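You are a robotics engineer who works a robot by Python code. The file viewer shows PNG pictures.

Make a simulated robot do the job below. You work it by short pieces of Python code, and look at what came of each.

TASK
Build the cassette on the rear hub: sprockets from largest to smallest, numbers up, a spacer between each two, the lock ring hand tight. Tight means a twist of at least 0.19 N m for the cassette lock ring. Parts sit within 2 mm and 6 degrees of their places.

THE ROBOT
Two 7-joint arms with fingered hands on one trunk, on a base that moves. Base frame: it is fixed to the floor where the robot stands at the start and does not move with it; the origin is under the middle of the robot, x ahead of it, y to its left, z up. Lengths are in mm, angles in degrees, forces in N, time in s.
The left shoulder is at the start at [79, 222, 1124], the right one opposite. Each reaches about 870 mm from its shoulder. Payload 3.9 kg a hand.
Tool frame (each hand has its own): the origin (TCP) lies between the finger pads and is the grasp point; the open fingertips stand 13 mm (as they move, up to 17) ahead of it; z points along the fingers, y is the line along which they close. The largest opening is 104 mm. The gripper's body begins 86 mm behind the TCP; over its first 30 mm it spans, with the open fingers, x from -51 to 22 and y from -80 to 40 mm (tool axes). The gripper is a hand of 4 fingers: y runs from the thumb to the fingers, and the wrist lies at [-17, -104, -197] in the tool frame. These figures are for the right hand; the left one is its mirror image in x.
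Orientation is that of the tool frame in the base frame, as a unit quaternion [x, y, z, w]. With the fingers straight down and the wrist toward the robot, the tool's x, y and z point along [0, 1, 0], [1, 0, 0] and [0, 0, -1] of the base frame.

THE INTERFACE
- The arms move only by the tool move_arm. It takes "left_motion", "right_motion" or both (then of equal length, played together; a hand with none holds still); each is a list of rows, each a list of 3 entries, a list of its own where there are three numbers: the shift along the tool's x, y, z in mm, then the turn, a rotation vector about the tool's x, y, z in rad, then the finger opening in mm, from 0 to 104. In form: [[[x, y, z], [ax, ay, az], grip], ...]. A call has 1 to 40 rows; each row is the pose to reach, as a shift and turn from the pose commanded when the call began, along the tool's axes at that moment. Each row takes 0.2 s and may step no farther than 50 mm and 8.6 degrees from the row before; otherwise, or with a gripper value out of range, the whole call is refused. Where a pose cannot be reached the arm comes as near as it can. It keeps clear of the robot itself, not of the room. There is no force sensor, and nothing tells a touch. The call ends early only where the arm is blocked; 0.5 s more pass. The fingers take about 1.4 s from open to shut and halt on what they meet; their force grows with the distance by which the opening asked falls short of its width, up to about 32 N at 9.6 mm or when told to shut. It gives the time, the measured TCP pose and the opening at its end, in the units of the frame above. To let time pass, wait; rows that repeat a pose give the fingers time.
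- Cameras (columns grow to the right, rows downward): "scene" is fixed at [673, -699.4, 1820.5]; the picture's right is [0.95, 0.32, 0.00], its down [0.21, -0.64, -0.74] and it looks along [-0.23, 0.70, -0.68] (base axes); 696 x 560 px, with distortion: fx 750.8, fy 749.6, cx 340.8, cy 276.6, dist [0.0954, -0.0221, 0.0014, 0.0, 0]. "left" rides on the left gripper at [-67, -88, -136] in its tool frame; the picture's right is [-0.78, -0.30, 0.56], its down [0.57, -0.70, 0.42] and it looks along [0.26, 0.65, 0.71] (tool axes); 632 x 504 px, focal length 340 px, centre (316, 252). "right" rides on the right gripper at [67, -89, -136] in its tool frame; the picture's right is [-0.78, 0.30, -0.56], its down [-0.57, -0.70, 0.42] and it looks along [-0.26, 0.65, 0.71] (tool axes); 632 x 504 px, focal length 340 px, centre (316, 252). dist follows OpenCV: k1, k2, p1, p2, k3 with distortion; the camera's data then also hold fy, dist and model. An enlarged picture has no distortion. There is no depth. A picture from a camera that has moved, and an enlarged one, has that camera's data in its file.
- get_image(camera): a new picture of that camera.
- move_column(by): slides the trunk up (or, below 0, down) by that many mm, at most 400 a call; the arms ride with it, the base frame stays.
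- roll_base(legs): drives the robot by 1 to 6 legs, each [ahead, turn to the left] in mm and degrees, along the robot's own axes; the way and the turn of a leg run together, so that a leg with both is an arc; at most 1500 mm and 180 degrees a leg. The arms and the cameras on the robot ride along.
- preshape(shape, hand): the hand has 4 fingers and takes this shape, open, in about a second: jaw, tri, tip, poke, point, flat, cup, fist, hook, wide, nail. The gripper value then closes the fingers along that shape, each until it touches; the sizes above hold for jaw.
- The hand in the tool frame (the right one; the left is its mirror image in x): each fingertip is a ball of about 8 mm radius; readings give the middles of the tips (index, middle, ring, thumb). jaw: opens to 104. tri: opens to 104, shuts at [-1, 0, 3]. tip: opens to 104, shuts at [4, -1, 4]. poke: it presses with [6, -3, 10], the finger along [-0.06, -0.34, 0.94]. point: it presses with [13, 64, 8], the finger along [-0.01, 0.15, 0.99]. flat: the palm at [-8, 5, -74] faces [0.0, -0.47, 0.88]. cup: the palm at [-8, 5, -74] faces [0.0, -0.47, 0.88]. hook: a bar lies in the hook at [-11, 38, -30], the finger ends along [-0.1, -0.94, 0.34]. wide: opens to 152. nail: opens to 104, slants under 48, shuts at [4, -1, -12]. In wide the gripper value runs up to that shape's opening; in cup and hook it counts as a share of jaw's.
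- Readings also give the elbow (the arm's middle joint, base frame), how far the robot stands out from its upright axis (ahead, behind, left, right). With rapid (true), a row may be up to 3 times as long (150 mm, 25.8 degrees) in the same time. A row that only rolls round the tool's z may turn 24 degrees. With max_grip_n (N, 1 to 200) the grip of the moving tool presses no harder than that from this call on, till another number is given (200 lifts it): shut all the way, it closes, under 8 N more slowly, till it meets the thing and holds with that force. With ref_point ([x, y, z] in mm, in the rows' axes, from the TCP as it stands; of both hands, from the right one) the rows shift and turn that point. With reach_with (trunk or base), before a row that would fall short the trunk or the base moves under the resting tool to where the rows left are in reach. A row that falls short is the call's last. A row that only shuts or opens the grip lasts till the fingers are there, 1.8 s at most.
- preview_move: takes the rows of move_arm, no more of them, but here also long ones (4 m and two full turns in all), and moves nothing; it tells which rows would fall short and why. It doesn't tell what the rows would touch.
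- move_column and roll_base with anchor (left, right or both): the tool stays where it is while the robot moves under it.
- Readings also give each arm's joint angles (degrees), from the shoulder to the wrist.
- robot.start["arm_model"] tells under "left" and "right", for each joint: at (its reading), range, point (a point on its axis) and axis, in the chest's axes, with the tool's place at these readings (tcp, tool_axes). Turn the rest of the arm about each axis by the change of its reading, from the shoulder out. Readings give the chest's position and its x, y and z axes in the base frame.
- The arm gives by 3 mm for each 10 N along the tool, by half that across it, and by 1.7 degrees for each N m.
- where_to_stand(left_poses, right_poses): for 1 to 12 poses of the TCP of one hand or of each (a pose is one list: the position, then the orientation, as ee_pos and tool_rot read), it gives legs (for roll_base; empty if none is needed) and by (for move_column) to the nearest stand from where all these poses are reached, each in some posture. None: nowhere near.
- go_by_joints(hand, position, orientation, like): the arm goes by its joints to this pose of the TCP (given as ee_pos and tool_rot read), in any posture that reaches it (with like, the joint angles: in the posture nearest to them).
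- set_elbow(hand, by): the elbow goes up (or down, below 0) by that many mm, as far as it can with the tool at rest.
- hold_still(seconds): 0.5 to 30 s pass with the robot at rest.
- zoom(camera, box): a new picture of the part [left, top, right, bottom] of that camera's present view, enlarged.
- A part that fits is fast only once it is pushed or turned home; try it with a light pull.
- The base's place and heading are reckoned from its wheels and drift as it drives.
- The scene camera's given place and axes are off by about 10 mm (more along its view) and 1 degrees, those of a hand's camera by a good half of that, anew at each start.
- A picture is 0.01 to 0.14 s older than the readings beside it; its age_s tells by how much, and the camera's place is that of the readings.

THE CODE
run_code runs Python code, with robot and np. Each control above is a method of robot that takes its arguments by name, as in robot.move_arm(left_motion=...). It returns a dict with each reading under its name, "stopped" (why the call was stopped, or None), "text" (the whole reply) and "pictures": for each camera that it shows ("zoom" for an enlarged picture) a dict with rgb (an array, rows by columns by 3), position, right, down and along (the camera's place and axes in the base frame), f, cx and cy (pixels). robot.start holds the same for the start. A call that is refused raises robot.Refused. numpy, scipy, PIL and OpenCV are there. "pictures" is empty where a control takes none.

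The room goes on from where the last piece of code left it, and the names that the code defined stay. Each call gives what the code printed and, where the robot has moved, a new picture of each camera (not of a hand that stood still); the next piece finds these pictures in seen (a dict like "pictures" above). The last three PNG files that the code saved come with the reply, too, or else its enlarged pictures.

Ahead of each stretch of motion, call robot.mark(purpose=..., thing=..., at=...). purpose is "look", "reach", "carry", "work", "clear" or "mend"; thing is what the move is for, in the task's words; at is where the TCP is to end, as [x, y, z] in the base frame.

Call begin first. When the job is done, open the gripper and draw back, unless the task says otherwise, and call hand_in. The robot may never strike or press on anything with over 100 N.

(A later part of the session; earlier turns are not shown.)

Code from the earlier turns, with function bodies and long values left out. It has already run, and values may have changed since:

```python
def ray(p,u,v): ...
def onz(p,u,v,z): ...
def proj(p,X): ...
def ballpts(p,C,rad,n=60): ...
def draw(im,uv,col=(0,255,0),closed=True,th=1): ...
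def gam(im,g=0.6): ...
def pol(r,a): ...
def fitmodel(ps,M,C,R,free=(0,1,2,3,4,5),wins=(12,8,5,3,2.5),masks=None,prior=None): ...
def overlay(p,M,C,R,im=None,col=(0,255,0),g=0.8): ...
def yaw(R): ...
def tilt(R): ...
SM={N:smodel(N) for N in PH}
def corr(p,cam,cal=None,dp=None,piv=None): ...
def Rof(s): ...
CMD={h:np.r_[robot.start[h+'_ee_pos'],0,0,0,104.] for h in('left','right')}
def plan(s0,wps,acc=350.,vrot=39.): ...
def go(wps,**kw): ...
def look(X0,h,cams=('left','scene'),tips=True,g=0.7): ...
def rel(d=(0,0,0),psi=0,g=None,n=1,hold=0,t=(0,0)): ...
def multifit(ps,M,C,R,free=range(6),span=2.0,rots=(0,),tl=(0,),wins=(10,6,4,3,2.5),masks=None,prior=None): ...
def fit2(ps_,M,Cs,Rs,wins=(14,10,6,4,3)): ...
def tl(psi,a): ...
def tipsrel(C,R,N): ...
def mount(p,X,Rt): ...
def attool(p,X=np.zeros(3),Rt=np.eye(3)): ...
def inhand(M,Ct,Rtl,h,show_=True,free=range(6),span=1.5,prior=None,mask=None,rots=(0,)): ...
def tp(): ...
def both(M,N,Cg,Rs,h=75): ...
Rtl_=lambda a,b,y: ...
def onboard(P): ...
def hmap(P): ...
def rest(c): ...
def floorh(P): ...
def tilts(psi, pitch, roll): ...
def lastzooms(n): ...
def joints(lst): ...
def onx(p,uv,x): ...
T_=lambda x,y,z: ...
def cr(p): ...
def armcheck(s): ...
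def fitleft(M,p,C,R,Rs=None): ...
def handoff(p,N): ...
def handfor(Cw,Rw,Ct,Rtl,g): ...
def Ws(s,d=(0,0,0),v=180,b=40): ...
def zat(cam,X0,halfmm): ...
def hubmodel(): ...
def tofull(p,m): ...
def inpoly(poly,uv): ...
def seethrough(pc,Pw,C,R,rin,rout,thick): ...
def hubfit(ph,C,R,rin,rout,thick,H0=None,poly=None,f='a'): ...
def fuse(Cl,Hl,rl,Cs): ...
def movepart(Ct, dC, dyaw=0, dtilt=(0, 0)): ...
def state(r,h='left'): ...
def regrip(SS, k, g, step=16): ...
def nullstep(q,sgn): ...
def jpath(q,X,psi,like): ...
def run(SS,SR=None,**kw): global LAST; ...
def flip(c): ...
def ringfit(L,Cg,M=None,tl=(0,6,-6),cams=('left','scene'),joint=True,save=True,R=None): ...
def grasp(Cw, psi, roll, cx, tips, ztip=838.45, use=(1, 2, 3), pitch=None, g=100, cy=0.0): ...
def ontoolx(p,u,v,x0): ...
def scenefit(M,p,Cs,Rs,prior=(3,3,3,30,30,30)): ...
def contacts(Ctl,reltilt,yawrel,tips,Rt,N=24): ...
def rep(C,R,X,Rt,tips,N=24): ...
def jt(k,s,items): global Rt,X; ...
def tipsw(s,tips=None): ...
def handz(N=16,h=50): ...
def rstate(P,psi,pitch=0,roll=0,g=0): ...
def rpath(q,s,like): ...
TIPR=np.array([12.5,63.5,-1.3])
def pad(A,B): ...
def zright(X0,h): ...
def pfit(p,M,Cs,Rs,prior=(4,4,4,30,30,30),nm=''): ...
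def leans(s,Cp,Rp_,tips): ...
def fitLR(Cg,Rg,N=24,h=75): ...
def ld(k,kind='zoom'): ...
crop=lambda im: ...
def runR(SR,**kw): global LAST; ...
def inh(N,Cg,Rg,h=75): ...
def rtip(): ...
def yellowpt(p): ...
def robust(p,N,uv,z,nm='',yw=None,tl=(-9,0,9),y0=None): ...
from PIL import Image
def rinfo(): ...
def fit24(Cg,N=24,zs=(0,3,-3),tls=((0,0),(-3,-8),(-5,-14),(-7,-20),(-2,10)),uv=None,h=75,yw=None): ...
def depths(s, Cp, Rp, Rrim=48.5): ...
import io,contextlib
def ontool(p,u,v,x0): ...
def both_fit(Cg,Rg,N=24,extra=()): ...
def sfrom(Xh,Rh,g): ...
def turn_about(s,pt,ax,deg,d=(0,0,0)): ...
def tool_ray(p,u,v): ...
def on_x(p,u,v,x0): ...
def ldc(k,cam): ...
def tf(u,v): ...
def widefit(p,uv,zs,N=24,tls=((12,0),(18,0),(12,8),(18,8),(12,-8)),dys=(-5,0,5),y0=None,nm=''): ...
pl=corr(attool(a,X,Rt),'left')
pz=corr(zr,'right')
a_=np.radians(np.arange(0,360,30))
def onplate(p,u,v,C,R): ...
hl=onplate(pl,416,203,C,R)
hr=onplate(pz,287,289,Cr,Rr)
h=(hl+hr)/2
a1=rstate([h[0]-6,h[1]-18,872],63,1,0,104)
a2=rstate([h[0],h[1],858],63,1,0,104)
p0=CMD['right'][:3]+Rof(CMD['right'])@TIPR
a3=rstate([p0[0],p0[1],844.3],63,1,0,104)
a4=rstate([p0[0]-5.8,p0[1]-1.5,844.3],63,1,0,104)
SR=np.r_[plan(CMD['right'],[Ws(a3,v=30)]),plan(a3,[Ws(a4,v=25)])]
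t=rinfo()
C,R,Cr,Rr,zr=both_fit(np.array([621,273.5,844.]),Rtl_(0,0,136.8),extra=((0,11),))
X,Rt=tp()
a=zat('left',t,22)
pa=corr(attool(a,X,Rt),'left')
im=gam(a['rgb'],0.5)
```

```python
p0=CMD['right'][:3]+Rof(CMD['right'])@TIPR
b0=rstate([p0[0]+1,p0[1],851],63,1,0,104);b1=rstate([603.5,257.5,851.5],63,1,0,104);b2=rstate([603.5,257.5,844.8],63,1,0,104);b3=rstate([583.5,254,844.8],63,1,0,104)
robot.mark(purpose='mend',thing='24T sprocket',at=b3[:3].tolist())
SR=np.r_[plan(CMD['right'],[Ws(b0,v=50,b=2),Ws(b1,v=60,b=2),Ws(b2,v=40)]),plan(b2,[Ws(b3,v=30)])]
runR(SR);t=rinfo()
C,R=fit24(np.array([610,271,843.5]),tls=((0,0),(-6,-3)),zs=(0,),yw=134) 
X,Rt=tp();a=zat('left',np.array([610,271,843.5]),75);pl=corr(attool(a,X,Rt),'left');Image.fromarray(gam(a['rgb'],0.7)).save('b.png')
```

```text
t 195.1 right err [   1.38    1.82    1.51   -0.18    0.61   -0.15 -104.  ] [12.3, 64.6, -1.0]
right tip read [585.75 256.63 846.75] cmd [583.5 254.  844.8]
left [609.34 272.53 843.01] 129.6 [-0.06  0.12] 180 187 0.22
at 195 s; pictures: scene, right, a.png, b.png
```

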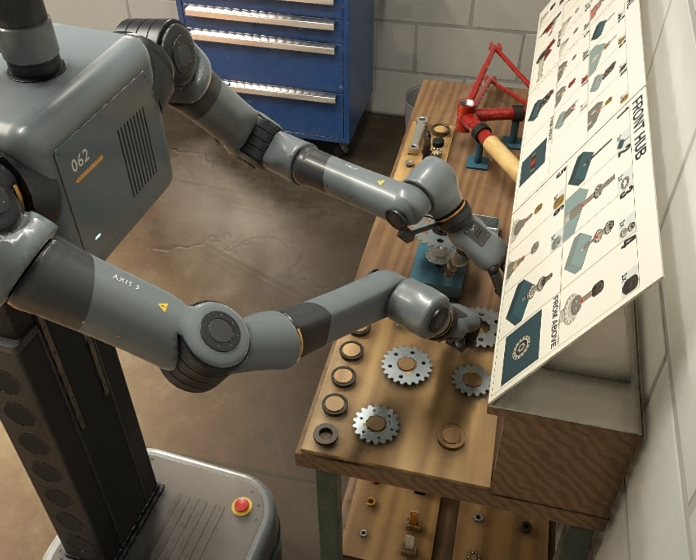

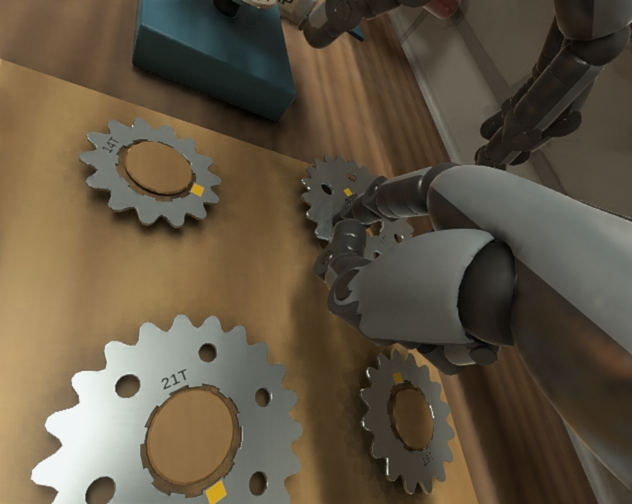

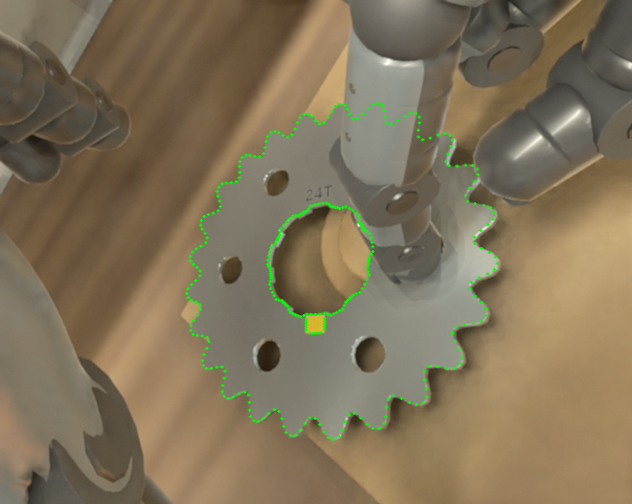

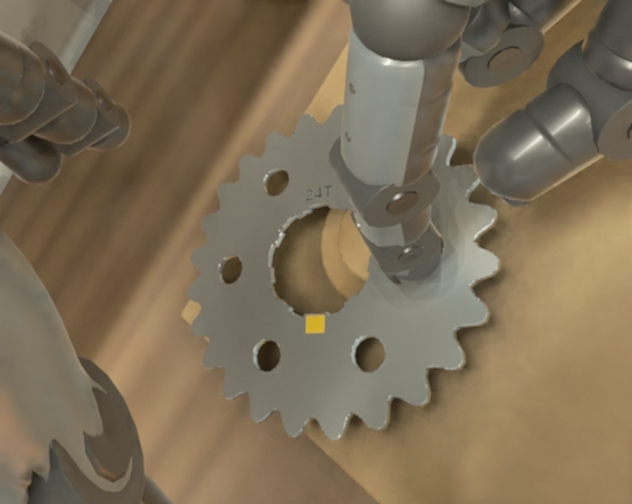

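```python
b1=rstate([579.3,248.8,845.2],63,1,0,104);b2=rstate([580.5,248,849.3],63,2,0,104);b3=rstate([587,232.7,849],63,9,0,104)
robot.mark(purpose='mend',thing='24T sprocket',at=b3[:3].tolist())
SR=np.r_[plan(CMD['right'],[Ws(b1,v=30)]),plan(b1,[Ws(b2,v=40,b=2),Ws(b3,v=50)])]
runR(SR);t=rinfo()
C,R=fit24(np.array([606,269,844.]),tls=((0,0),(-3,-6)),zs=(0,),yw=129)
print('tip in plate',R.T@(t-C),'e',np.hypot(*(C[:2]-[598.3,256.8])))
```

```text
t 196.5 right err [-0.36  0.58  0.92  0.07  0.09  0.02 -8.  ] [12.1, 59.9, 0.2]
right tip read [585.42 230.14 847.96] cmd [587.  232.7 849. ]
left [607.54 269.95 843.98] 131.8 [1.54 0.06] 33 49 0.84
tip in plate [-14.89  43.1    3.35] e 16.072914033070948
at 197 s; pictures: scene, right, a.png
```

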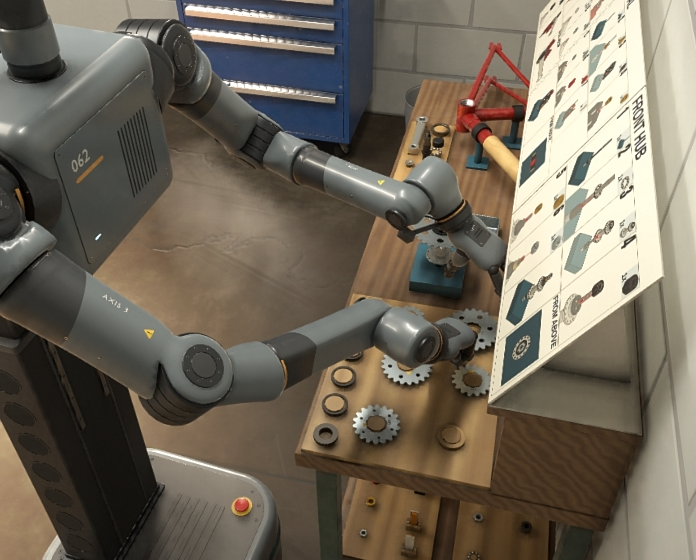

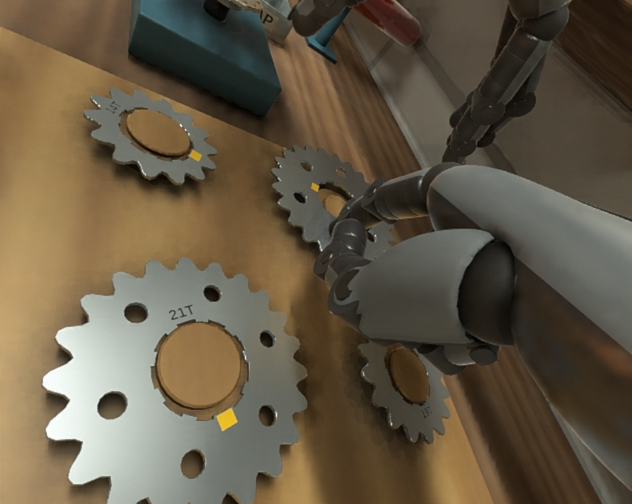

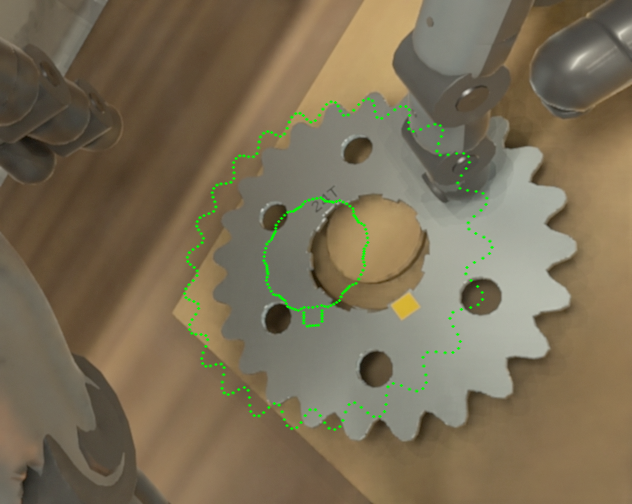

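```python
X,Rt=tp();a=zat('left',np.array([598,263,843.5]),75);pl=corr(attool(a,X,Rt),'left')
yp=yellowpt(pl);print(yp)
C,R=widefit(pl,proj(pl,np.array([595,263,843.5]))[0],(843.5,),tls=((0,0),(-3,-6)),dys=(-8,0,8))
Image.fromarray(overlay(pl,SM[24],C,R,g=0.7)).save('a.png')
print('tip in plate',R.T@(t-C),'offset',C[:2]-[598.3,256.8])
```

```text
[(array([370.34, 305.95]), np.int32(331))]
 [593.74 260.5  844.24] 163.6 [-4.65 -3.25] 204 208 0.19
tip in plate [-0.81 31.09  6.1 ] offset [-4.56  3.7 ]
at 197 s; pictures: a.png
```

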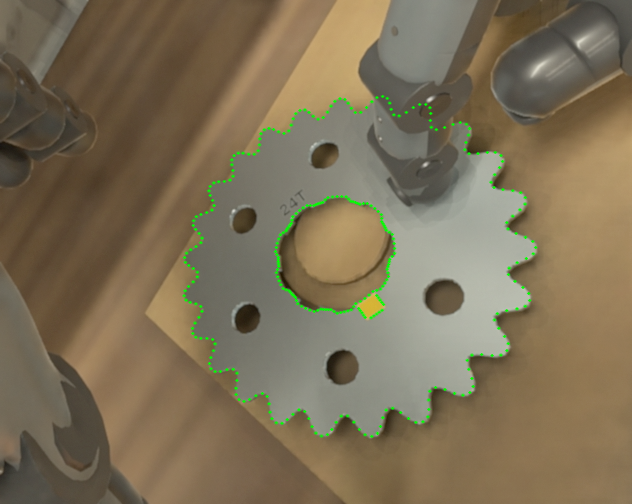

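```python
b1=rstate([587+7.5,232.7+10.5,849.2],63,9,0,104)
robot.mark(purpose='mend',thing='24T sprocket',at=b1[:3].tolist())
runR(plan(CMD['right'],[Ws(b1,v=25)]));t=rinfo()
def leftfit(Cg,N=24,tls=((0,0),(-4,-4)),dys=(-6,0,6),rad=0):
    X,Rt=tp();a=zat('left',np.array(Cg,float),75);pl=corr(attool(a,X,Rt),'left');best=None
    yp=yellowpt(pl)
    offs=[(0,0)]+[pol(rad,k*60) for k in range(6)]*(rad>0)
    for o in offs:
        c0=np.array(Cg,float)+[o[0],o[1],0]
        ys=[(onz(pl,*u,c0[2])-c0)[:2] for u,a_ in yp];ys=[y for y in ys if 10<np.hypot(*y)<32]
        if not ys: continue
        yy=np.degrees(np.arctan2(ys[0][1],ys[0][0]))
        for a_,b_ in tls:
            for dy in dys:
                c,r_,i=fitmodel([pl],SM[N],c0,Rtl_(a_,b_,yy+dy),wins=(16,12,8,5,3),prior=(5,5,4,30,30,30))
                if best is None or i['inl']>best[2]['inl']: best=(c,r_,i)
    c,r_,i=best;print('left',c,round(yaw(r_),1),tilt(r_),i['inl'],i['n'],i['med'])
    Image.fromarray(overlay(pl,SM[N],c,r_,g=0.7)).save('a.png');return c,r_
C,R=leftfit([600,269,844.],rad=6)
print('tip in plate',R.T@(t-C),'offset',C[:2]-[598.3,256.8])
```

```text
t 197.6 right err [  -0.16    0.38    1.52    0.1     0.11    0.14 -104.  ] [13.2, 64.3, -0.7]
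right tip read [594.02 244.69 850.33] cmd [594.5 243.2 849.2]
left [594.28 261.56 844.19] 181.6 [1.77 3.42] 99 120 0.57
tip in plate [ 0.92 17.18  5.11] offset [-4.02  4.76]
at 198 s; pictures: scene, right, a.png
```

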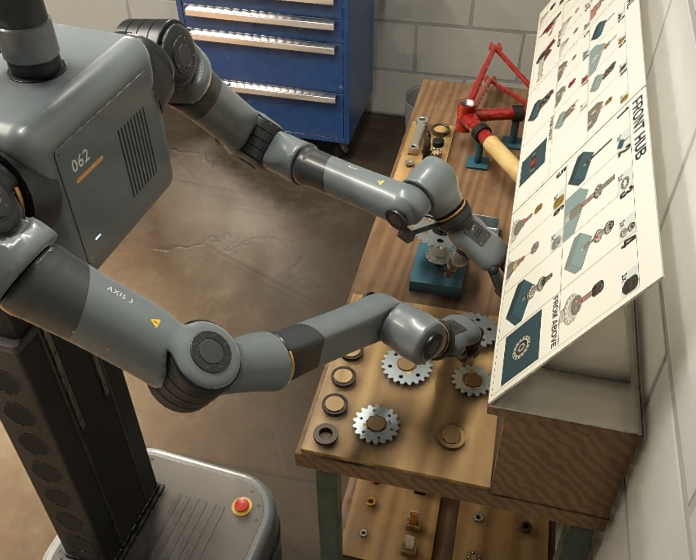

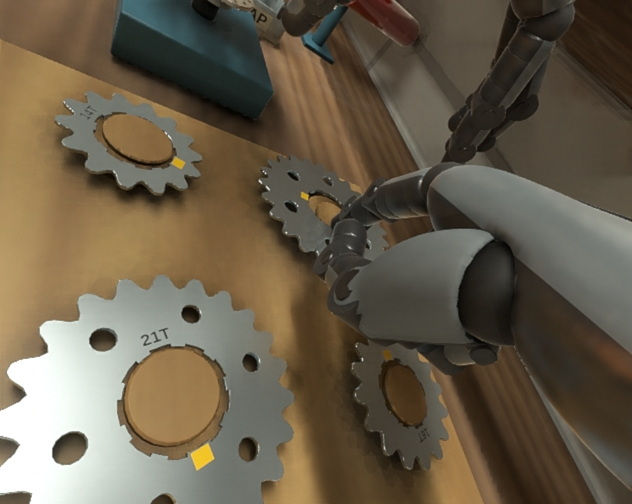

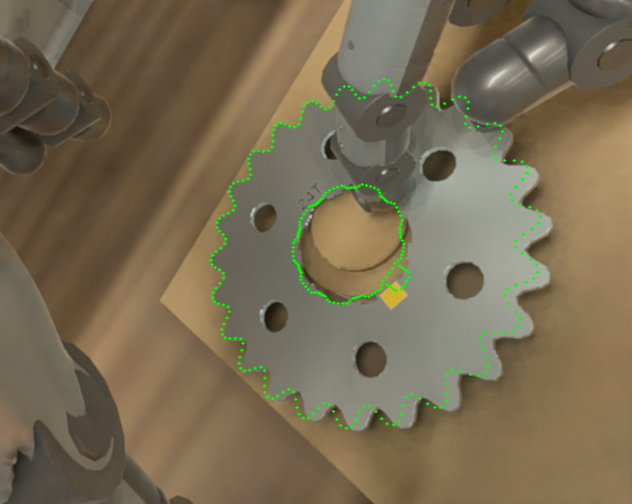

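```python
C,R=leftfit([593,261,843.],tls=((0,0),(-5,4),(-8,6),(-6,0),(0,6)),dys=(-6,-3,0,3))
print('tip in plate',R.T@(t-C),'offset',C[:2]-[598.3,256.8])
X,Rt=tp();a=zat('left',np.array([595,255,843.]),30);Image.fromarray(gam(a['rgb'],0.6)).save('b.png')
```

```text
left [593.35 261.21 842.53] 166.9 [-1.82  2.91] 185 190 0.2
tip in plate [-4.73 16.24  6.93] offset [-4.95  4.41]
at 198 s; pictures: a.png, b.png
```

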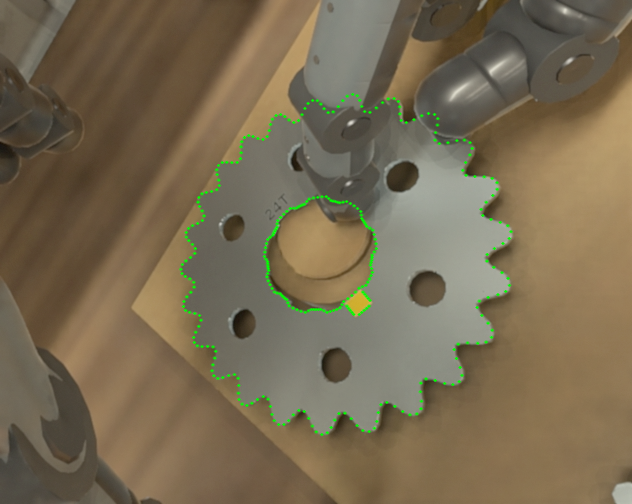

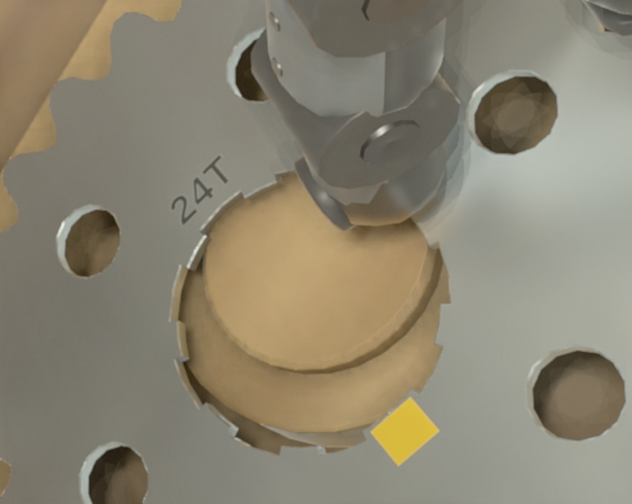

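```python
b0=rstate([595.5,241,853],63,9,0,104);b1=rstate([597,239.5,852],63,9,0,104);b2=rstate([597,239.5,845.8],63,9,0,104);b3=rstate([599,250.5,845.8],63,9,0,104)
robot.mark(purpose='mend',thing='24T sprocket',at=b3[:3].tolist())
SR=np.r_[plan(CMD['right'],[Ws(b0,v=40,b=2),Ws(b1,v=40,b=2),Ws(b2,v=40)]),plan(b2,[Ws(b3,v=30)])]
runR(SR);t=rinfo()
C,R=leftfit([595,268,843.5],rad=4,tls=((0,0),(-2,3)))
print('tip in plate',R.T@(t-C),'offset',C[:2]-[598.3,256.8])
```

```text
t 199.4 right err [-0.16 -0.72  3.02  0.18  0.46  0.06 -8.  ] [13.4, 63.1, -0.3]
right tip read [597.72 249.95 848.24] cmd [599.  250.5 845.8]
left [593.92 262.47 842.97] 169.3 [-1.    1.35] 176 183 0.2
tip in plate [-6.17 11.7   4.91] offset [-4.38  5.67]
at 199 s; pictures: scene, right, a.png
```

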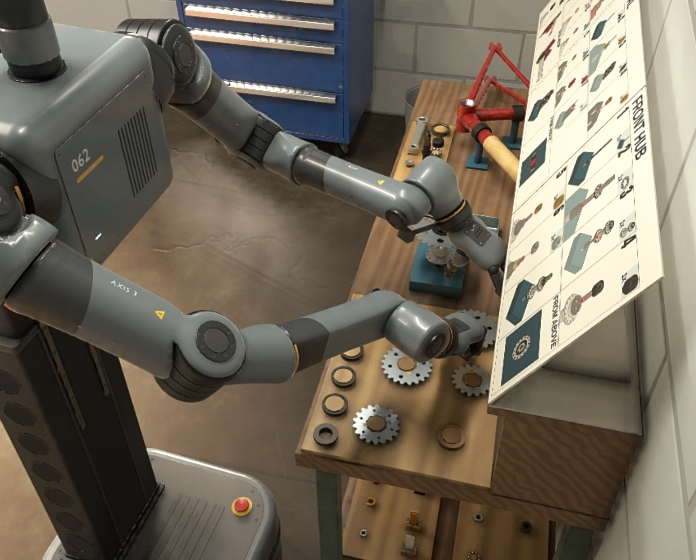

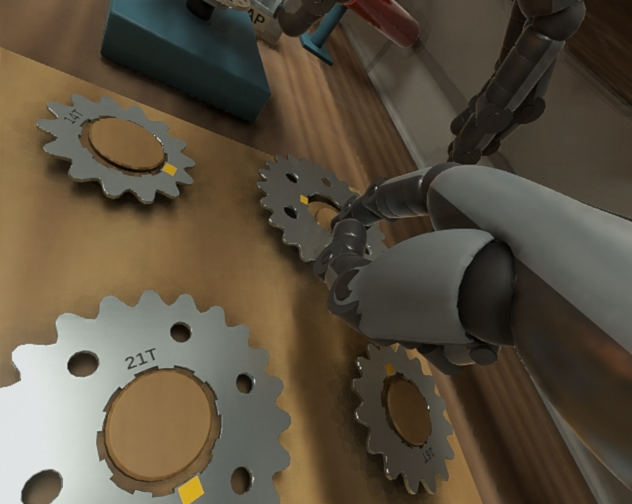

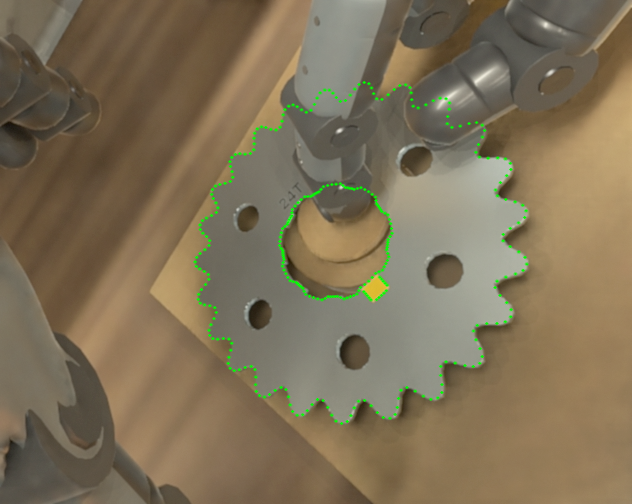

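```python
b0=rstate([597.5,248,857],63,9,0,104);b1=rstate([581,202,856],63,9,0,104);b2=rstate([580.5,201.5,840.5],63,9,0,104);b3=rstate([582.5,214.5,840.5],63,9,0,104)
robot.mark(purpose='mend',thing='24T sprocket',at=b3[:3].tolist())
SR=plan(CMD['right'],[Ws(b0,v=60,b=5),Ws(b1,v=120,b=6),Ws(b2,v=60,b=2),Ws(b3,v=25)])
runR(SR);t=rinfo()
C,R=leftfit([596,268,842.5],rad=4,tls=((0,0),(-2,6)))
print('tip in plate',R.T@(t-C),'offset',C[:2]-[598.3,256.8])
```

```text
t 201.2 right err [ 1.04  0.68 -0.18  0.1   0.    0.16 -8.  ] [13.4, 63.1, -0.3]
right tip read [582.54 215.4  839.22] cmd [582.5 214.5 840.5]
left [594.62 266.62 841.3 ] 170.1 [-2.64  9.98] 208 210 0.21
tip in plate [  3.23  51.52 -10.4 ] offset [-3.68  9.82]
at 201 s; pictures: scene, right, a.png
```

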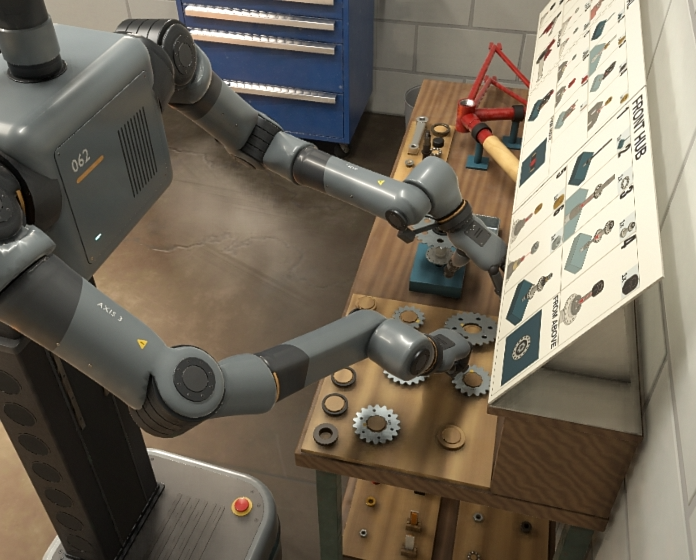

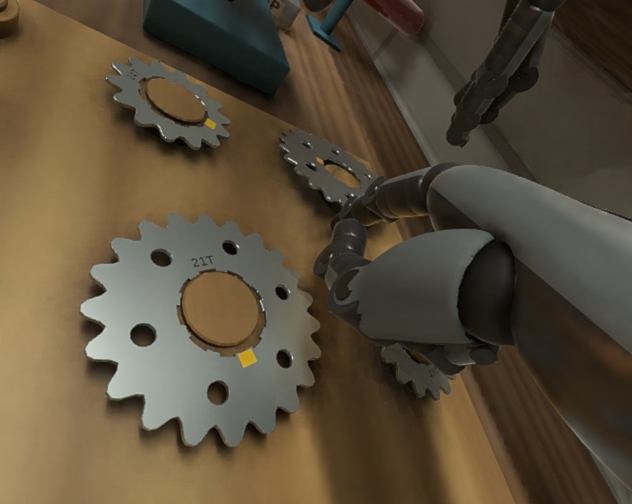

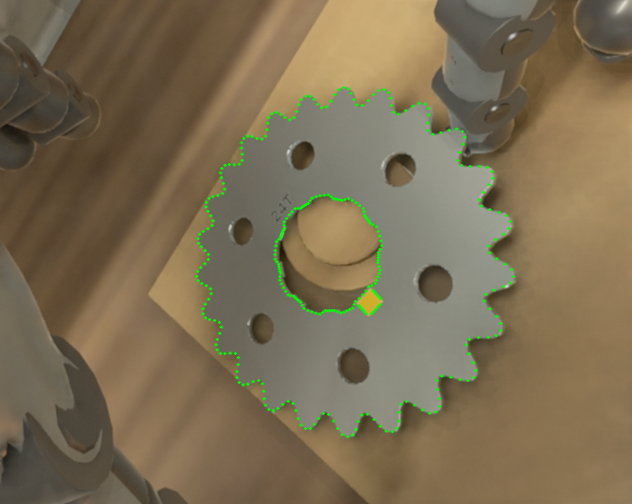

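```python
b0=rstate([583,217,840.5],63,9,0,104);b1=rstate([582,211,846],63,9,0,104);b2=rstate([583,213,861],63,9,0,104);b3=rstate([586.6,228.5,859],63,9,0,104);b4=rstate([586.8,229.5,843],63,9,0,104)
robot.mark(purpose='work',thing='24T sprocket',at=b4[:3].tolist())
SR=np.r_[plan(CMD['right'],[Ws(b0,v=20)]),plan(b0,[Ws(b1,v=60,b=3),Ws(b2,v=80,b=5),Ws(b3,v=70,b=4),Ws(b4,v=20)])]
runR(SR);t=rinfo()
C,R=leftfit([595,268,853.],rad=4,tls=((-3,-14),(-4,-20),(0,-8)),dys=(-4,0,4))
print('tip in plate',R.T@(t-C),'offset',C[:2]-[598.3,256.8])
```

```text
t 203.2 right err [   0.14   -0.92    1.02    0.07    0.21   -0.01 -104.  ] [12.6, 64.3, 0.2]
right tip read [587.23 229.52 842.88] cmd [586.8 229.5 843. ]
left [594.3  267.08 850.82] 169.3 [ -9.54 -16.66] 198 201 0.21
tip in plate [ 0.87 38.75  4.62] offset [-4.   10.28]
at 203 s; pictures: scene, right, a.png
```

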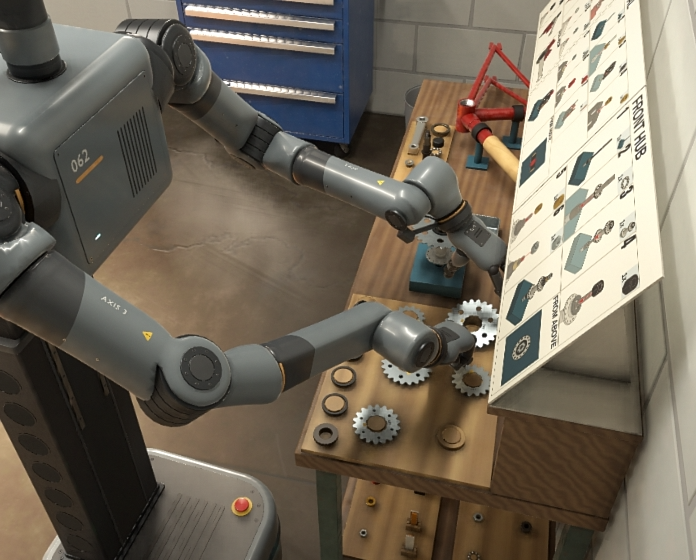

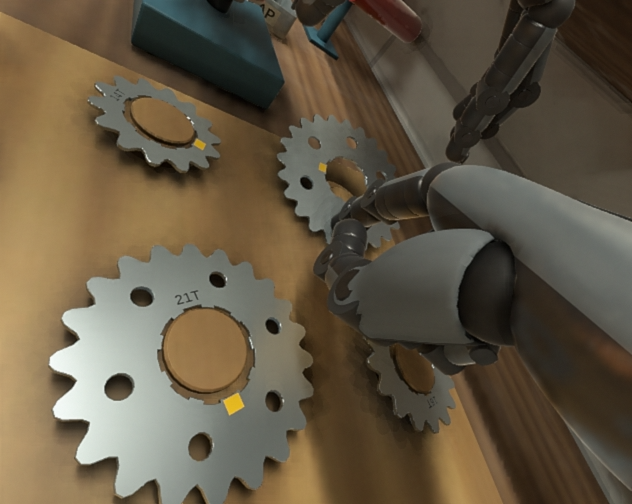

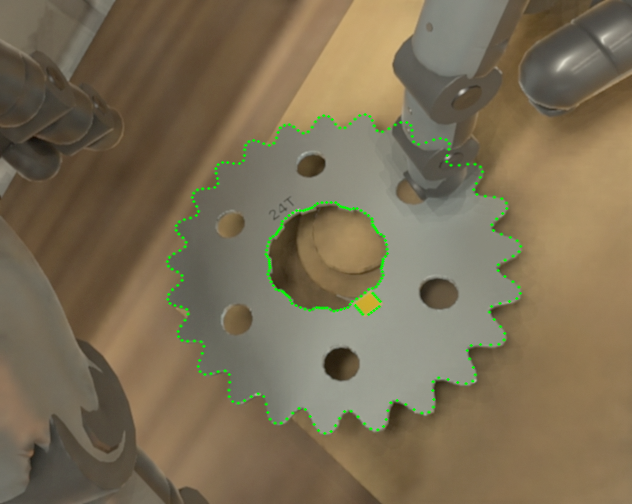

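```python
b0=rstate([586.5,228,860],63,9,0,104);b1=rstate([553,222.5,858],63,9,0,104);b2=rstate([551.5,222,840],63,9,0,104);b3=rstate([562,233.8,840],63,9,0,104)
robot.mark(purpose='mend',thing='24T sprocket',at=b3[:3].tolist())
SR=plan(CMD['right'],[Ws(b0,v=40,b=3),Ws(b1,v=110,b=6),Ws(b2,v=70,b=2),Ws(b3,v=25)])
runR(SR);t=rinfo()
C,R=leftfit([598.5,271.5,841.],rad=4,tls=((0,10),(-2,10)),dys=(-4,0,4))
print('tip in plate',R.T@(t-C),'offset',C[:2]-[598.3,256.8])
```

```text
t 205.5 right err [  -0.06   -0.62    1.22    0.1     0.      0.16 -104.  ] [13.0, 62.2, -0.2]
right tip read [560.9  232.44 839.88] cmd [562.  233.8 840. ]
left [596.57 272.8  840.97] 172.9 [ 0.14 10.58] 203 205 0.17
tip in plate [30.45 43.6  -8.61] offset [-1.73 16.  ]
at 206 s; pictures: scene, right, a.png
```

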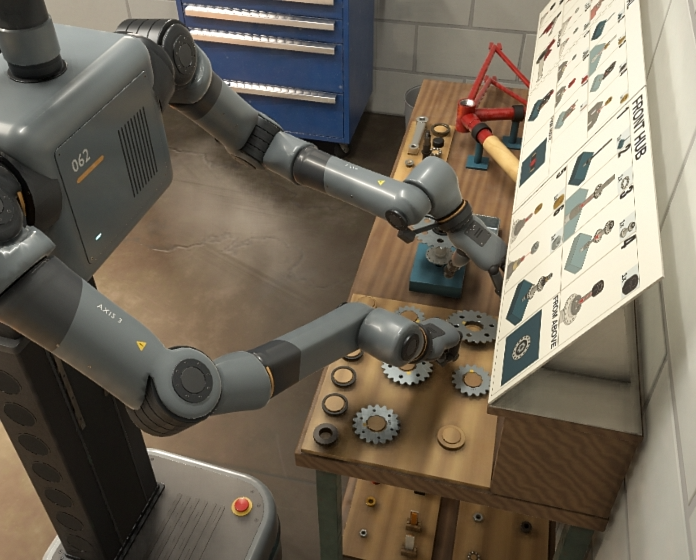

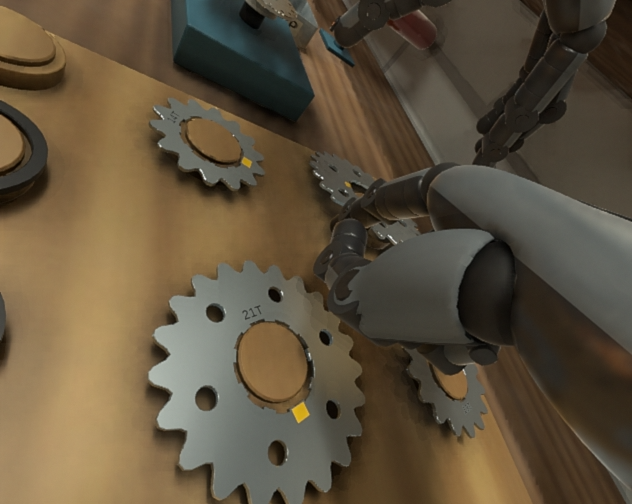

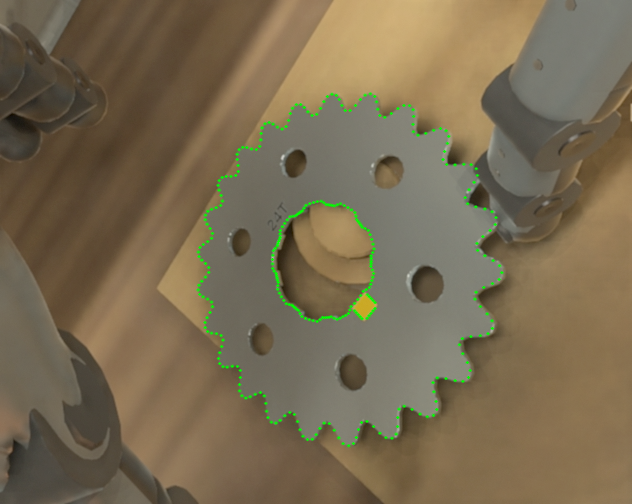

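```python
b1=rstate([560,229,846],63,9,0,104);b2=rstate([564,226,860],63,9,0,104);b3=rstate([591.5,227.5,860],63,9,0,104);b4=rstate([591.5,227.5,841.3],63,9,0,104)
robot.mark(purpose='work',thing='24T sprocket',at=b4[:3].tolist())
SR=plan(CMD['right'],[Ws(b1,v=60,b=3),Ws(b2,v=80,b=5),Ws(b3,v=90,b=3),Ws(b4,v=20)])
runR(SR);t=rinfo()
C,R=leftfit([596.5,271,855.],rad=3,tls=((-3,-14),(-5,-21),(0,-6)),dys=(-4,0,4))
print('tip in plate',R.T@(t-C),'offset',C[:2]-[598.3,256.8])
```

```text
t 207.5 right err [  -0.96   -0.42    2.02    0.07    0.54   -0.09 -104.  ] [12.4, 63.1, -0.5]
right tip read [590.4  226.72 843.06] cmd [591.5 227.5 841.3]
left [595.89 271.39 853.06] 172.5 [ -9.53 -18.43] 202 206 0.18
tip in plate [ 0.89 45.71  5.96] offset [-2.41 14.59]
at 207 s; pictures: scene, right, a.png
```

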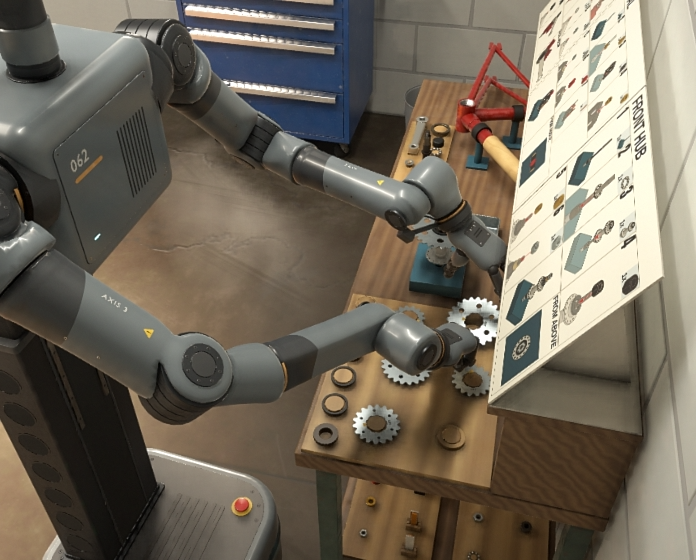

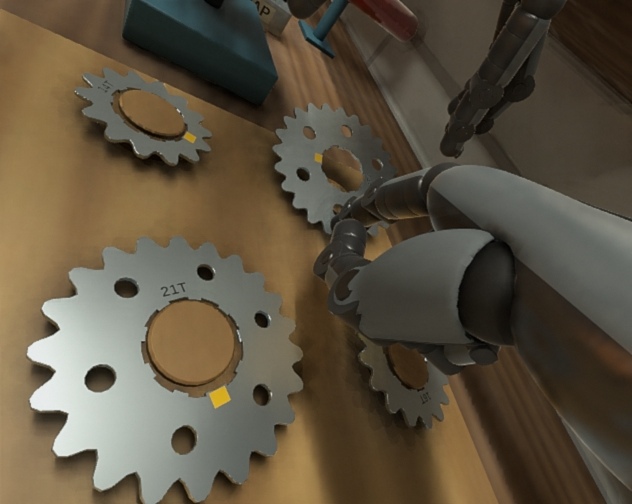

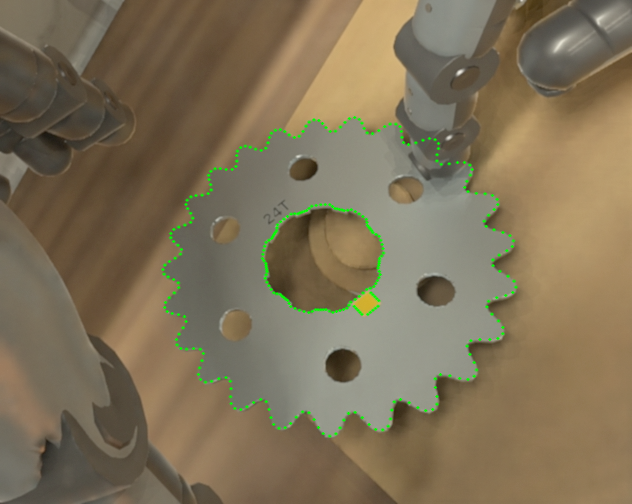

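```python
b4=rstate([591.3,227.0,839.0],63,9,0,104)
robot.mark(purpose='work',thing='24T sprocket',at=b4[:3].tolist())
runR(plan(CMD['right'],[Ws(b4,v=15)]));t=rinfo()
C,R=leftfit([596,271,855.],rad=0,tls=((-10,-21),(-9,-18)),dys=(-4,0,4))
print('tip in plate',R.T@(t-C),'offset',C[:2]-[598.3,256.8])
seen['right']=robot.get_image(camera='right')['pictures']['right']
zr=zright(C,75);Cr,Rr=pfit(corr(zr,'right'),SM[24],[C+[1.5,1,0.6]],[R],nm='right')
```

```text
t 208.0 right err [  -0.16   -1.02    3.42    0.07    0.96   -0.3  -104.  ] [12.9, 63.6, -0.7]
right tip read [590.72 226.17 842.96] cmd [591.3 227.  839. ]
left [595.84 271.53 853.16] 172.6 [ -9.41 -18.57] 198 202 0.19
tip in plate [ 0.52 46.38  6.04] offset [-2.46 14.73]
right [597.19 271.91 854.61] 172.28 [ -9.54 -18.44] 173 180 0.15
at 208 s; pictures: scene, a.png
```

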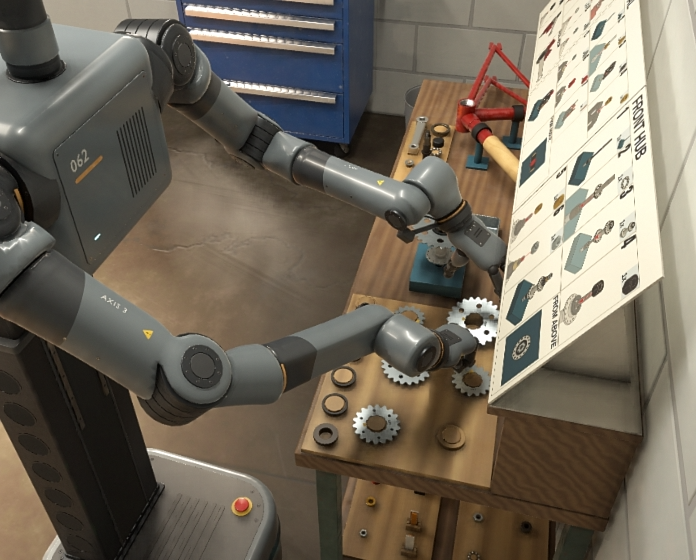

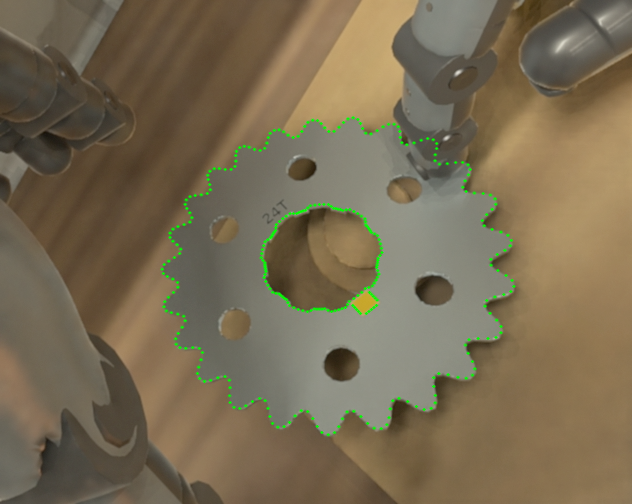

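```python
b4=rstate([591.3,227.0,841.0],63,9,0,104)
runR(plan(CMD['right'],[Ws(b4,v=15)]));t=rinfo()
C,R=leftfit([596,271.5,853.3],rad=0,tls=((-9.4,-18.5),),dys=(-4,0,4))
Cp,Rp=C.copy(),R.copy()
TG5=[(-11.7,54,5.0),(11.3,53.5,4.3),(34.2,48,0.5),(0,-54.5,2.8)]
def dn(s,Cp,Rp,tips=TG5): return [round(float(-(Rp[:,2]@(s[:3]+Rof(s)@np.array(t_)-Cp))),1) for t_ in tips]
for psi in(-30,-34,-38,-42):
  for roll in(-10,-14,-18):
    for cx in(2,6):
        with contextlib.redirect_stdout(io.StringIO()): s=grasp(Cp,psi,roll,cx,TG5,ztip=838.0,use=(0,1,2,3),g=114)
        Rh=Rof(s);print(psi,roll,cx,'depths',dn(s,Cp,Rp),'Ct',(Rh.T@(Cp-s[:3])).round(1),'rel',np.degrees((Rh.T@Rp[:,2])[:2]).round(1))
```

```text
t 208.3 right err [  -0.26   -0.92    1.62    0.07    0.85   -0.28 -104.  ] [12.9, 63.6, -0.7]
right tip read [590.63 226.29 843.03] cmd [591.3 227.  841. ]
left [595.89 271.23 853.07] 172.4 [ -9.61 -18.42] 202 203 0.23
-30 -10 2 depths [8.3, 12.1, 13.1, 14.2] Ct [ 4.4  0.4 -9.6] rel [-11.2   3. ]
-30 -10 6 depths [6.8, 10.6, 11.7, 12.7] Ct [ 8.3  0.4 -8.9] rel [-11.2   3. ]
-30 -14 2 depths [8.3, 10.6, 10.0, 14.2] Ct [ 5.3  0.4 -8.8] rel [-7.2  3.4]
-30 -14 6 depths [6.9, 9.1, 8.6, 12.7] Ct [ 9.2  0.4 -7.9] rel [-7.2  3.4]
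-30 -18 2 depths [8.4, 9.0, 6.9, 14.1] Ct [ 6.1  0.5 -8. ] rel [-3.3  3.8]
-30 -18 6 depths [6.9, 7.6, 5.4, 12.7] Ct [ 9.9  0.4 -6.8] rel [-3.3  3.8]
-34 -10 2 depths [6.9, 10.7, 11.9, 15.5] Ct [ 4.4  0.4 -9.6] rel [-11.1   4.5]
-34 -10 6 depths [5.5, 9.3, 10.4, 14.1] Ct [ 8.3  0.4 -8.9] rel [-11.1   4.5]
-34 -14 2 depths [7.0, 9.2, 8.8, 15.5] Ct [ 5.3  0.4 -8.8] rel [-7.1  4.9]
-34 -14 6 depths [5.6, 7.8, 7.3, 14.1] Ct [ 9.2  0.4 -7.9] rel [-7.1  4.9]
-34 -18 2 depths [7.0, 7.6, 5.6, 15.5] Ct [ 6.1  0.5 -8. ] rel [-3.2  5.3]
-34 -18 6 depths [5.6, 6.2, 4.2, 14.1] Ct [ 9.9  0.4 -6.8] rel [-3.2  5.3]
-38 -10 2 depths [5.6, 9.4, 10.6, 16.9] Ct [ 4.4  0.4 -9.6] rel [-10.9   5.9]
-38 -10 6 depths [4.2, 7.9, 9.1, 15.5] Ct [ 8.3  0.4 -8.9] rel [-10.9   5.9]
-38 -14 2 depths [5.7, 7.8, 7.5, 16.9] Ct [ 5.3  0.4 -8.8] rel [-6.9  6.3]
-38 -14 6 depths [4.3, 6.4, 6.0, 15.5] Ct [ 9.2  0.4 -7.9] rel [-6.9  6.3]
-38 -18 2 depths [5.7, 6.3, 4.3, 16.9] Ct [ 6.1  0.5 -8. ] rel [-3.   6.7]
-38 -18 6 depths [4.3, 4.8, 2.9, 15.4] Ct [ 9.9  0.4 -6.8] rel [-3.   6.7]
-42 -10 2 depths [4.4, 8.0, 9.2, 18.3] Ct [ 4.4  0.4 -9.6] rel [-10.6   7.3]
-42 -10 6 depths [3.0, 6.6, 7.8, 16.8] Ct [ 8.3  0.4 -8.9] rel [-10.6   7.3]
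-42 -14 2 depths [4.4, 6.5, 6.1, 18.2] Ct [ 5.3  0.4 -8.8] rel [-6.6  7.7]
-42 -14 6 depths [3.0, 5.1, 4.7, 16.8] Ct [ 9.2  0.4 -7.9] rel [-6.6  7.7]
-42 -18 2 depths [4.4, 4.9, 3.0, 18.2] Ct [ 6.1  0.5 -8. ] rel [-2.7  8.1]
-42 -18 6 depths [3.0, 3.5, 1.6, 16.8] Ct [ 9.9  0.4 -6.8] rel [-2.7  8.1]
at 208 s; pictures: scene, a.png
```

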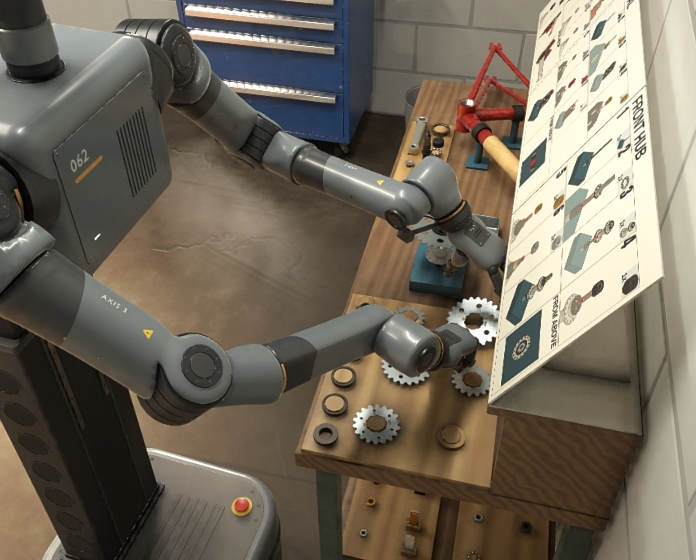

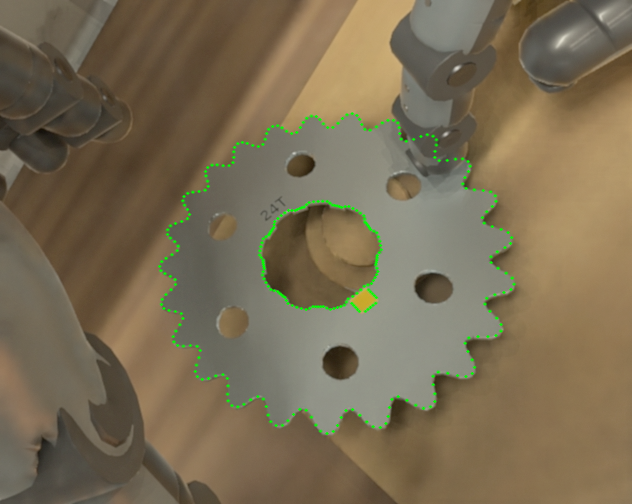

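```python
sg=grasp(Cp,-35,-11,2,TG5,ztip=838.0,use=(0,1,2,3),g=118,cy=1.5)
Rh=Rof(sg);print(sg,dn(sg,Cp,Rp),(Rh.T@(Cp-sg[:3])).round(1))
robot.mark(purpose='reach',thing='24T sprocket',at=sg[:3].tolist())
go([Ws(sg,-Rh[:,2]*38,v=120,b=12),Ws(sg,v=70)])
t=rinfo()
C,R,Cr,Rr,zr=both_fit(Cp,Rp)
print(dn(CMD['left'],C,R))
```

```text
pitch 2.35 tips z [838.03 843.09 850.96 838.  ] r [54.4 52.9 55.6 55.9]
[593.08 269.84 842.97 -35.     7.66  -8.23 118.  ] [6.7, 10.1, 10.8, 15.9] [ 4.6  1.9 -9.3]
t 210.0 stopped None | state [593.3  268.1  843.9  -34.91   7.85  -8.34 114.1 ] err [ 0.22 -1.74  0.93  0.09  0.18 -0.1  -3.9 ] chest 1312.8
  tips [[-12.3, 61.8, 1.2], [11.3, 66.3, -0.4], [36.3, 66.7, -3.6], [0.3, -66.4, -3.0]] q [10.1, 37.4, -25.8, 92.2, 35.3, -44.8, -12.9] elbow [149.6, 385.4, 1082.5]
right tip read [590.48 227.17 843.58] cmd [591.3 227.  841. ]
left [595.93 271.43 853.3 ] 172.66 [ -9.56 -18.6 ] 111 119 0.17
  in tool [ 4.87  1.83 -9.5 ] rel tilt [-9.97  5.06] depth/r [(2.2, 63.3), (4.3, 65.3), (5.5, 72.1), (11.6, 67.7)]
right [595.9  271.28 854.64] 172.4 [ -9.62 -18.35] 167 179 0.17
[6.7, 10.1, 10.9, 16.2]
at 210 s; pictures: scene, right, left, a.png, c.png
```

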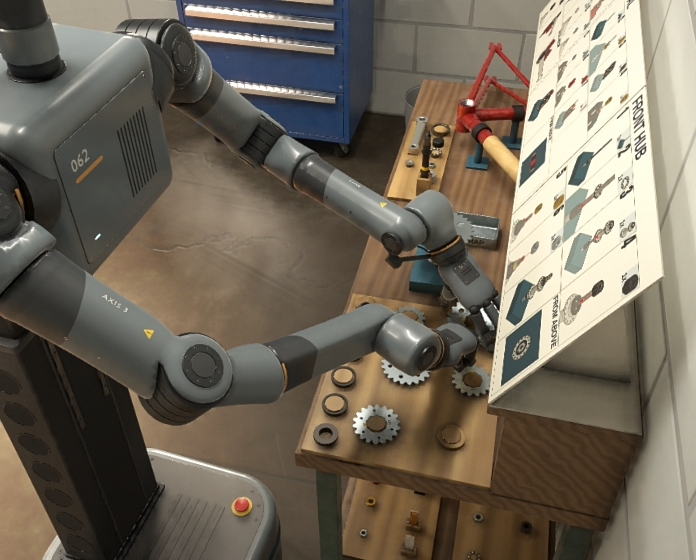

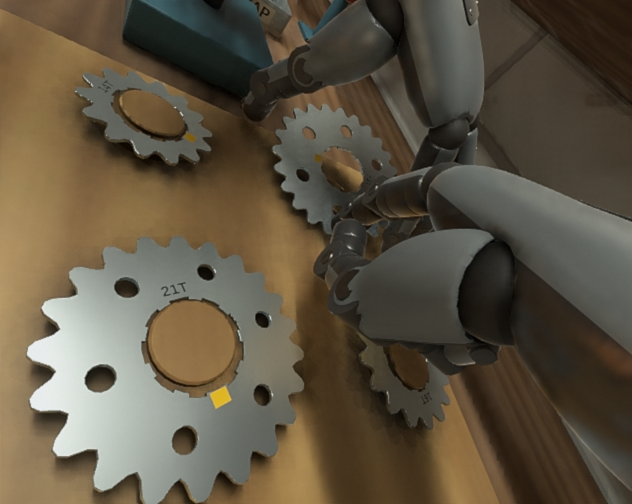

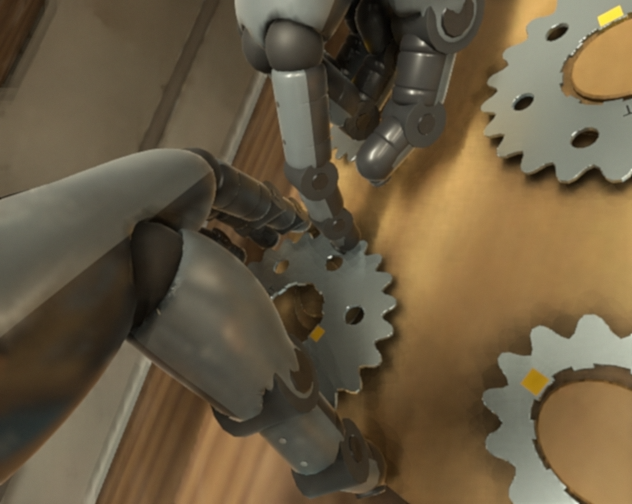

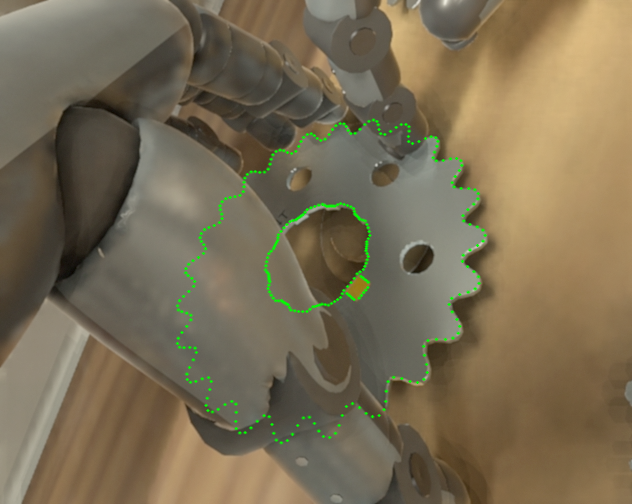

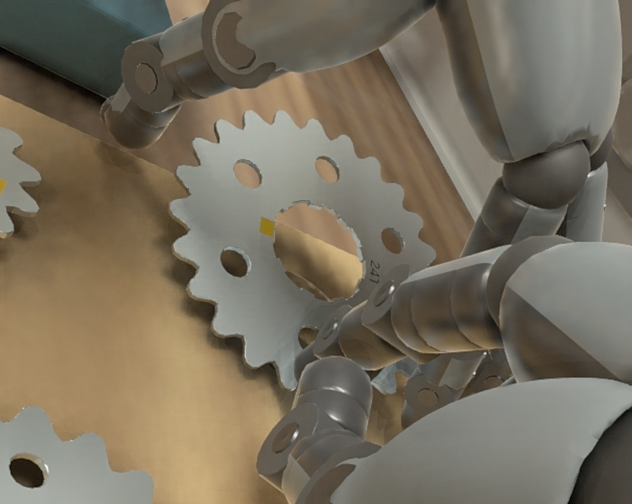

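```python
def thumblean():
    X,Rt=tp();z3=zat('left',X+Rt@np.array([0,-56,-10.]),28);Image.fromarray(gam(z3['rgb'],0.5)).save('b.png');return z3
run(rel(g=64,n=1),max_grip_n=4)
t=rinfo()
C,R,Cr,Rr,zr=both_fit(Cp,Rp)
z3=thumblean()
```

```text
t 211.8 stopped None | state [593.6  268.   843.5  -34.91   7.85  -8.34  96.8 ] err [ 0.52 -1.84  0.53  0.09  0.18 -0.1  32.8 ] chest 1312.8
  tips [[-11.6, 52.1, 3.5], [11.0, 52.2, 4.2], [33.1, 46.2, -1.0], [0.0, -60.7, 1.0]] q [10.2, 37.3, -25.9, 91.9, 35.3, -44.7, -12.9] elbow [148.4, 386.7, 1079.4]
right tip read [590.85 227.37 844.45] cmd [591.3 227.  841. ]
left [593.37 272.25 852.09] 175.17 [-10.   -16.76] 106 116 0.27
  in tool [ 3.88 -0.78 -8.57] rel tilt [-8.64  3.66] depth/r [(6.2, 56.1), (10.3, 54.0), (8.9, 55.1), (12.7, 59.5)]
right [594.83 272.09 853.07] 174.9 [ -9.81 -16.39] 158 167 0.21
at 212 s; pictures: scene, right, left, a.png, c.png, b.png
```

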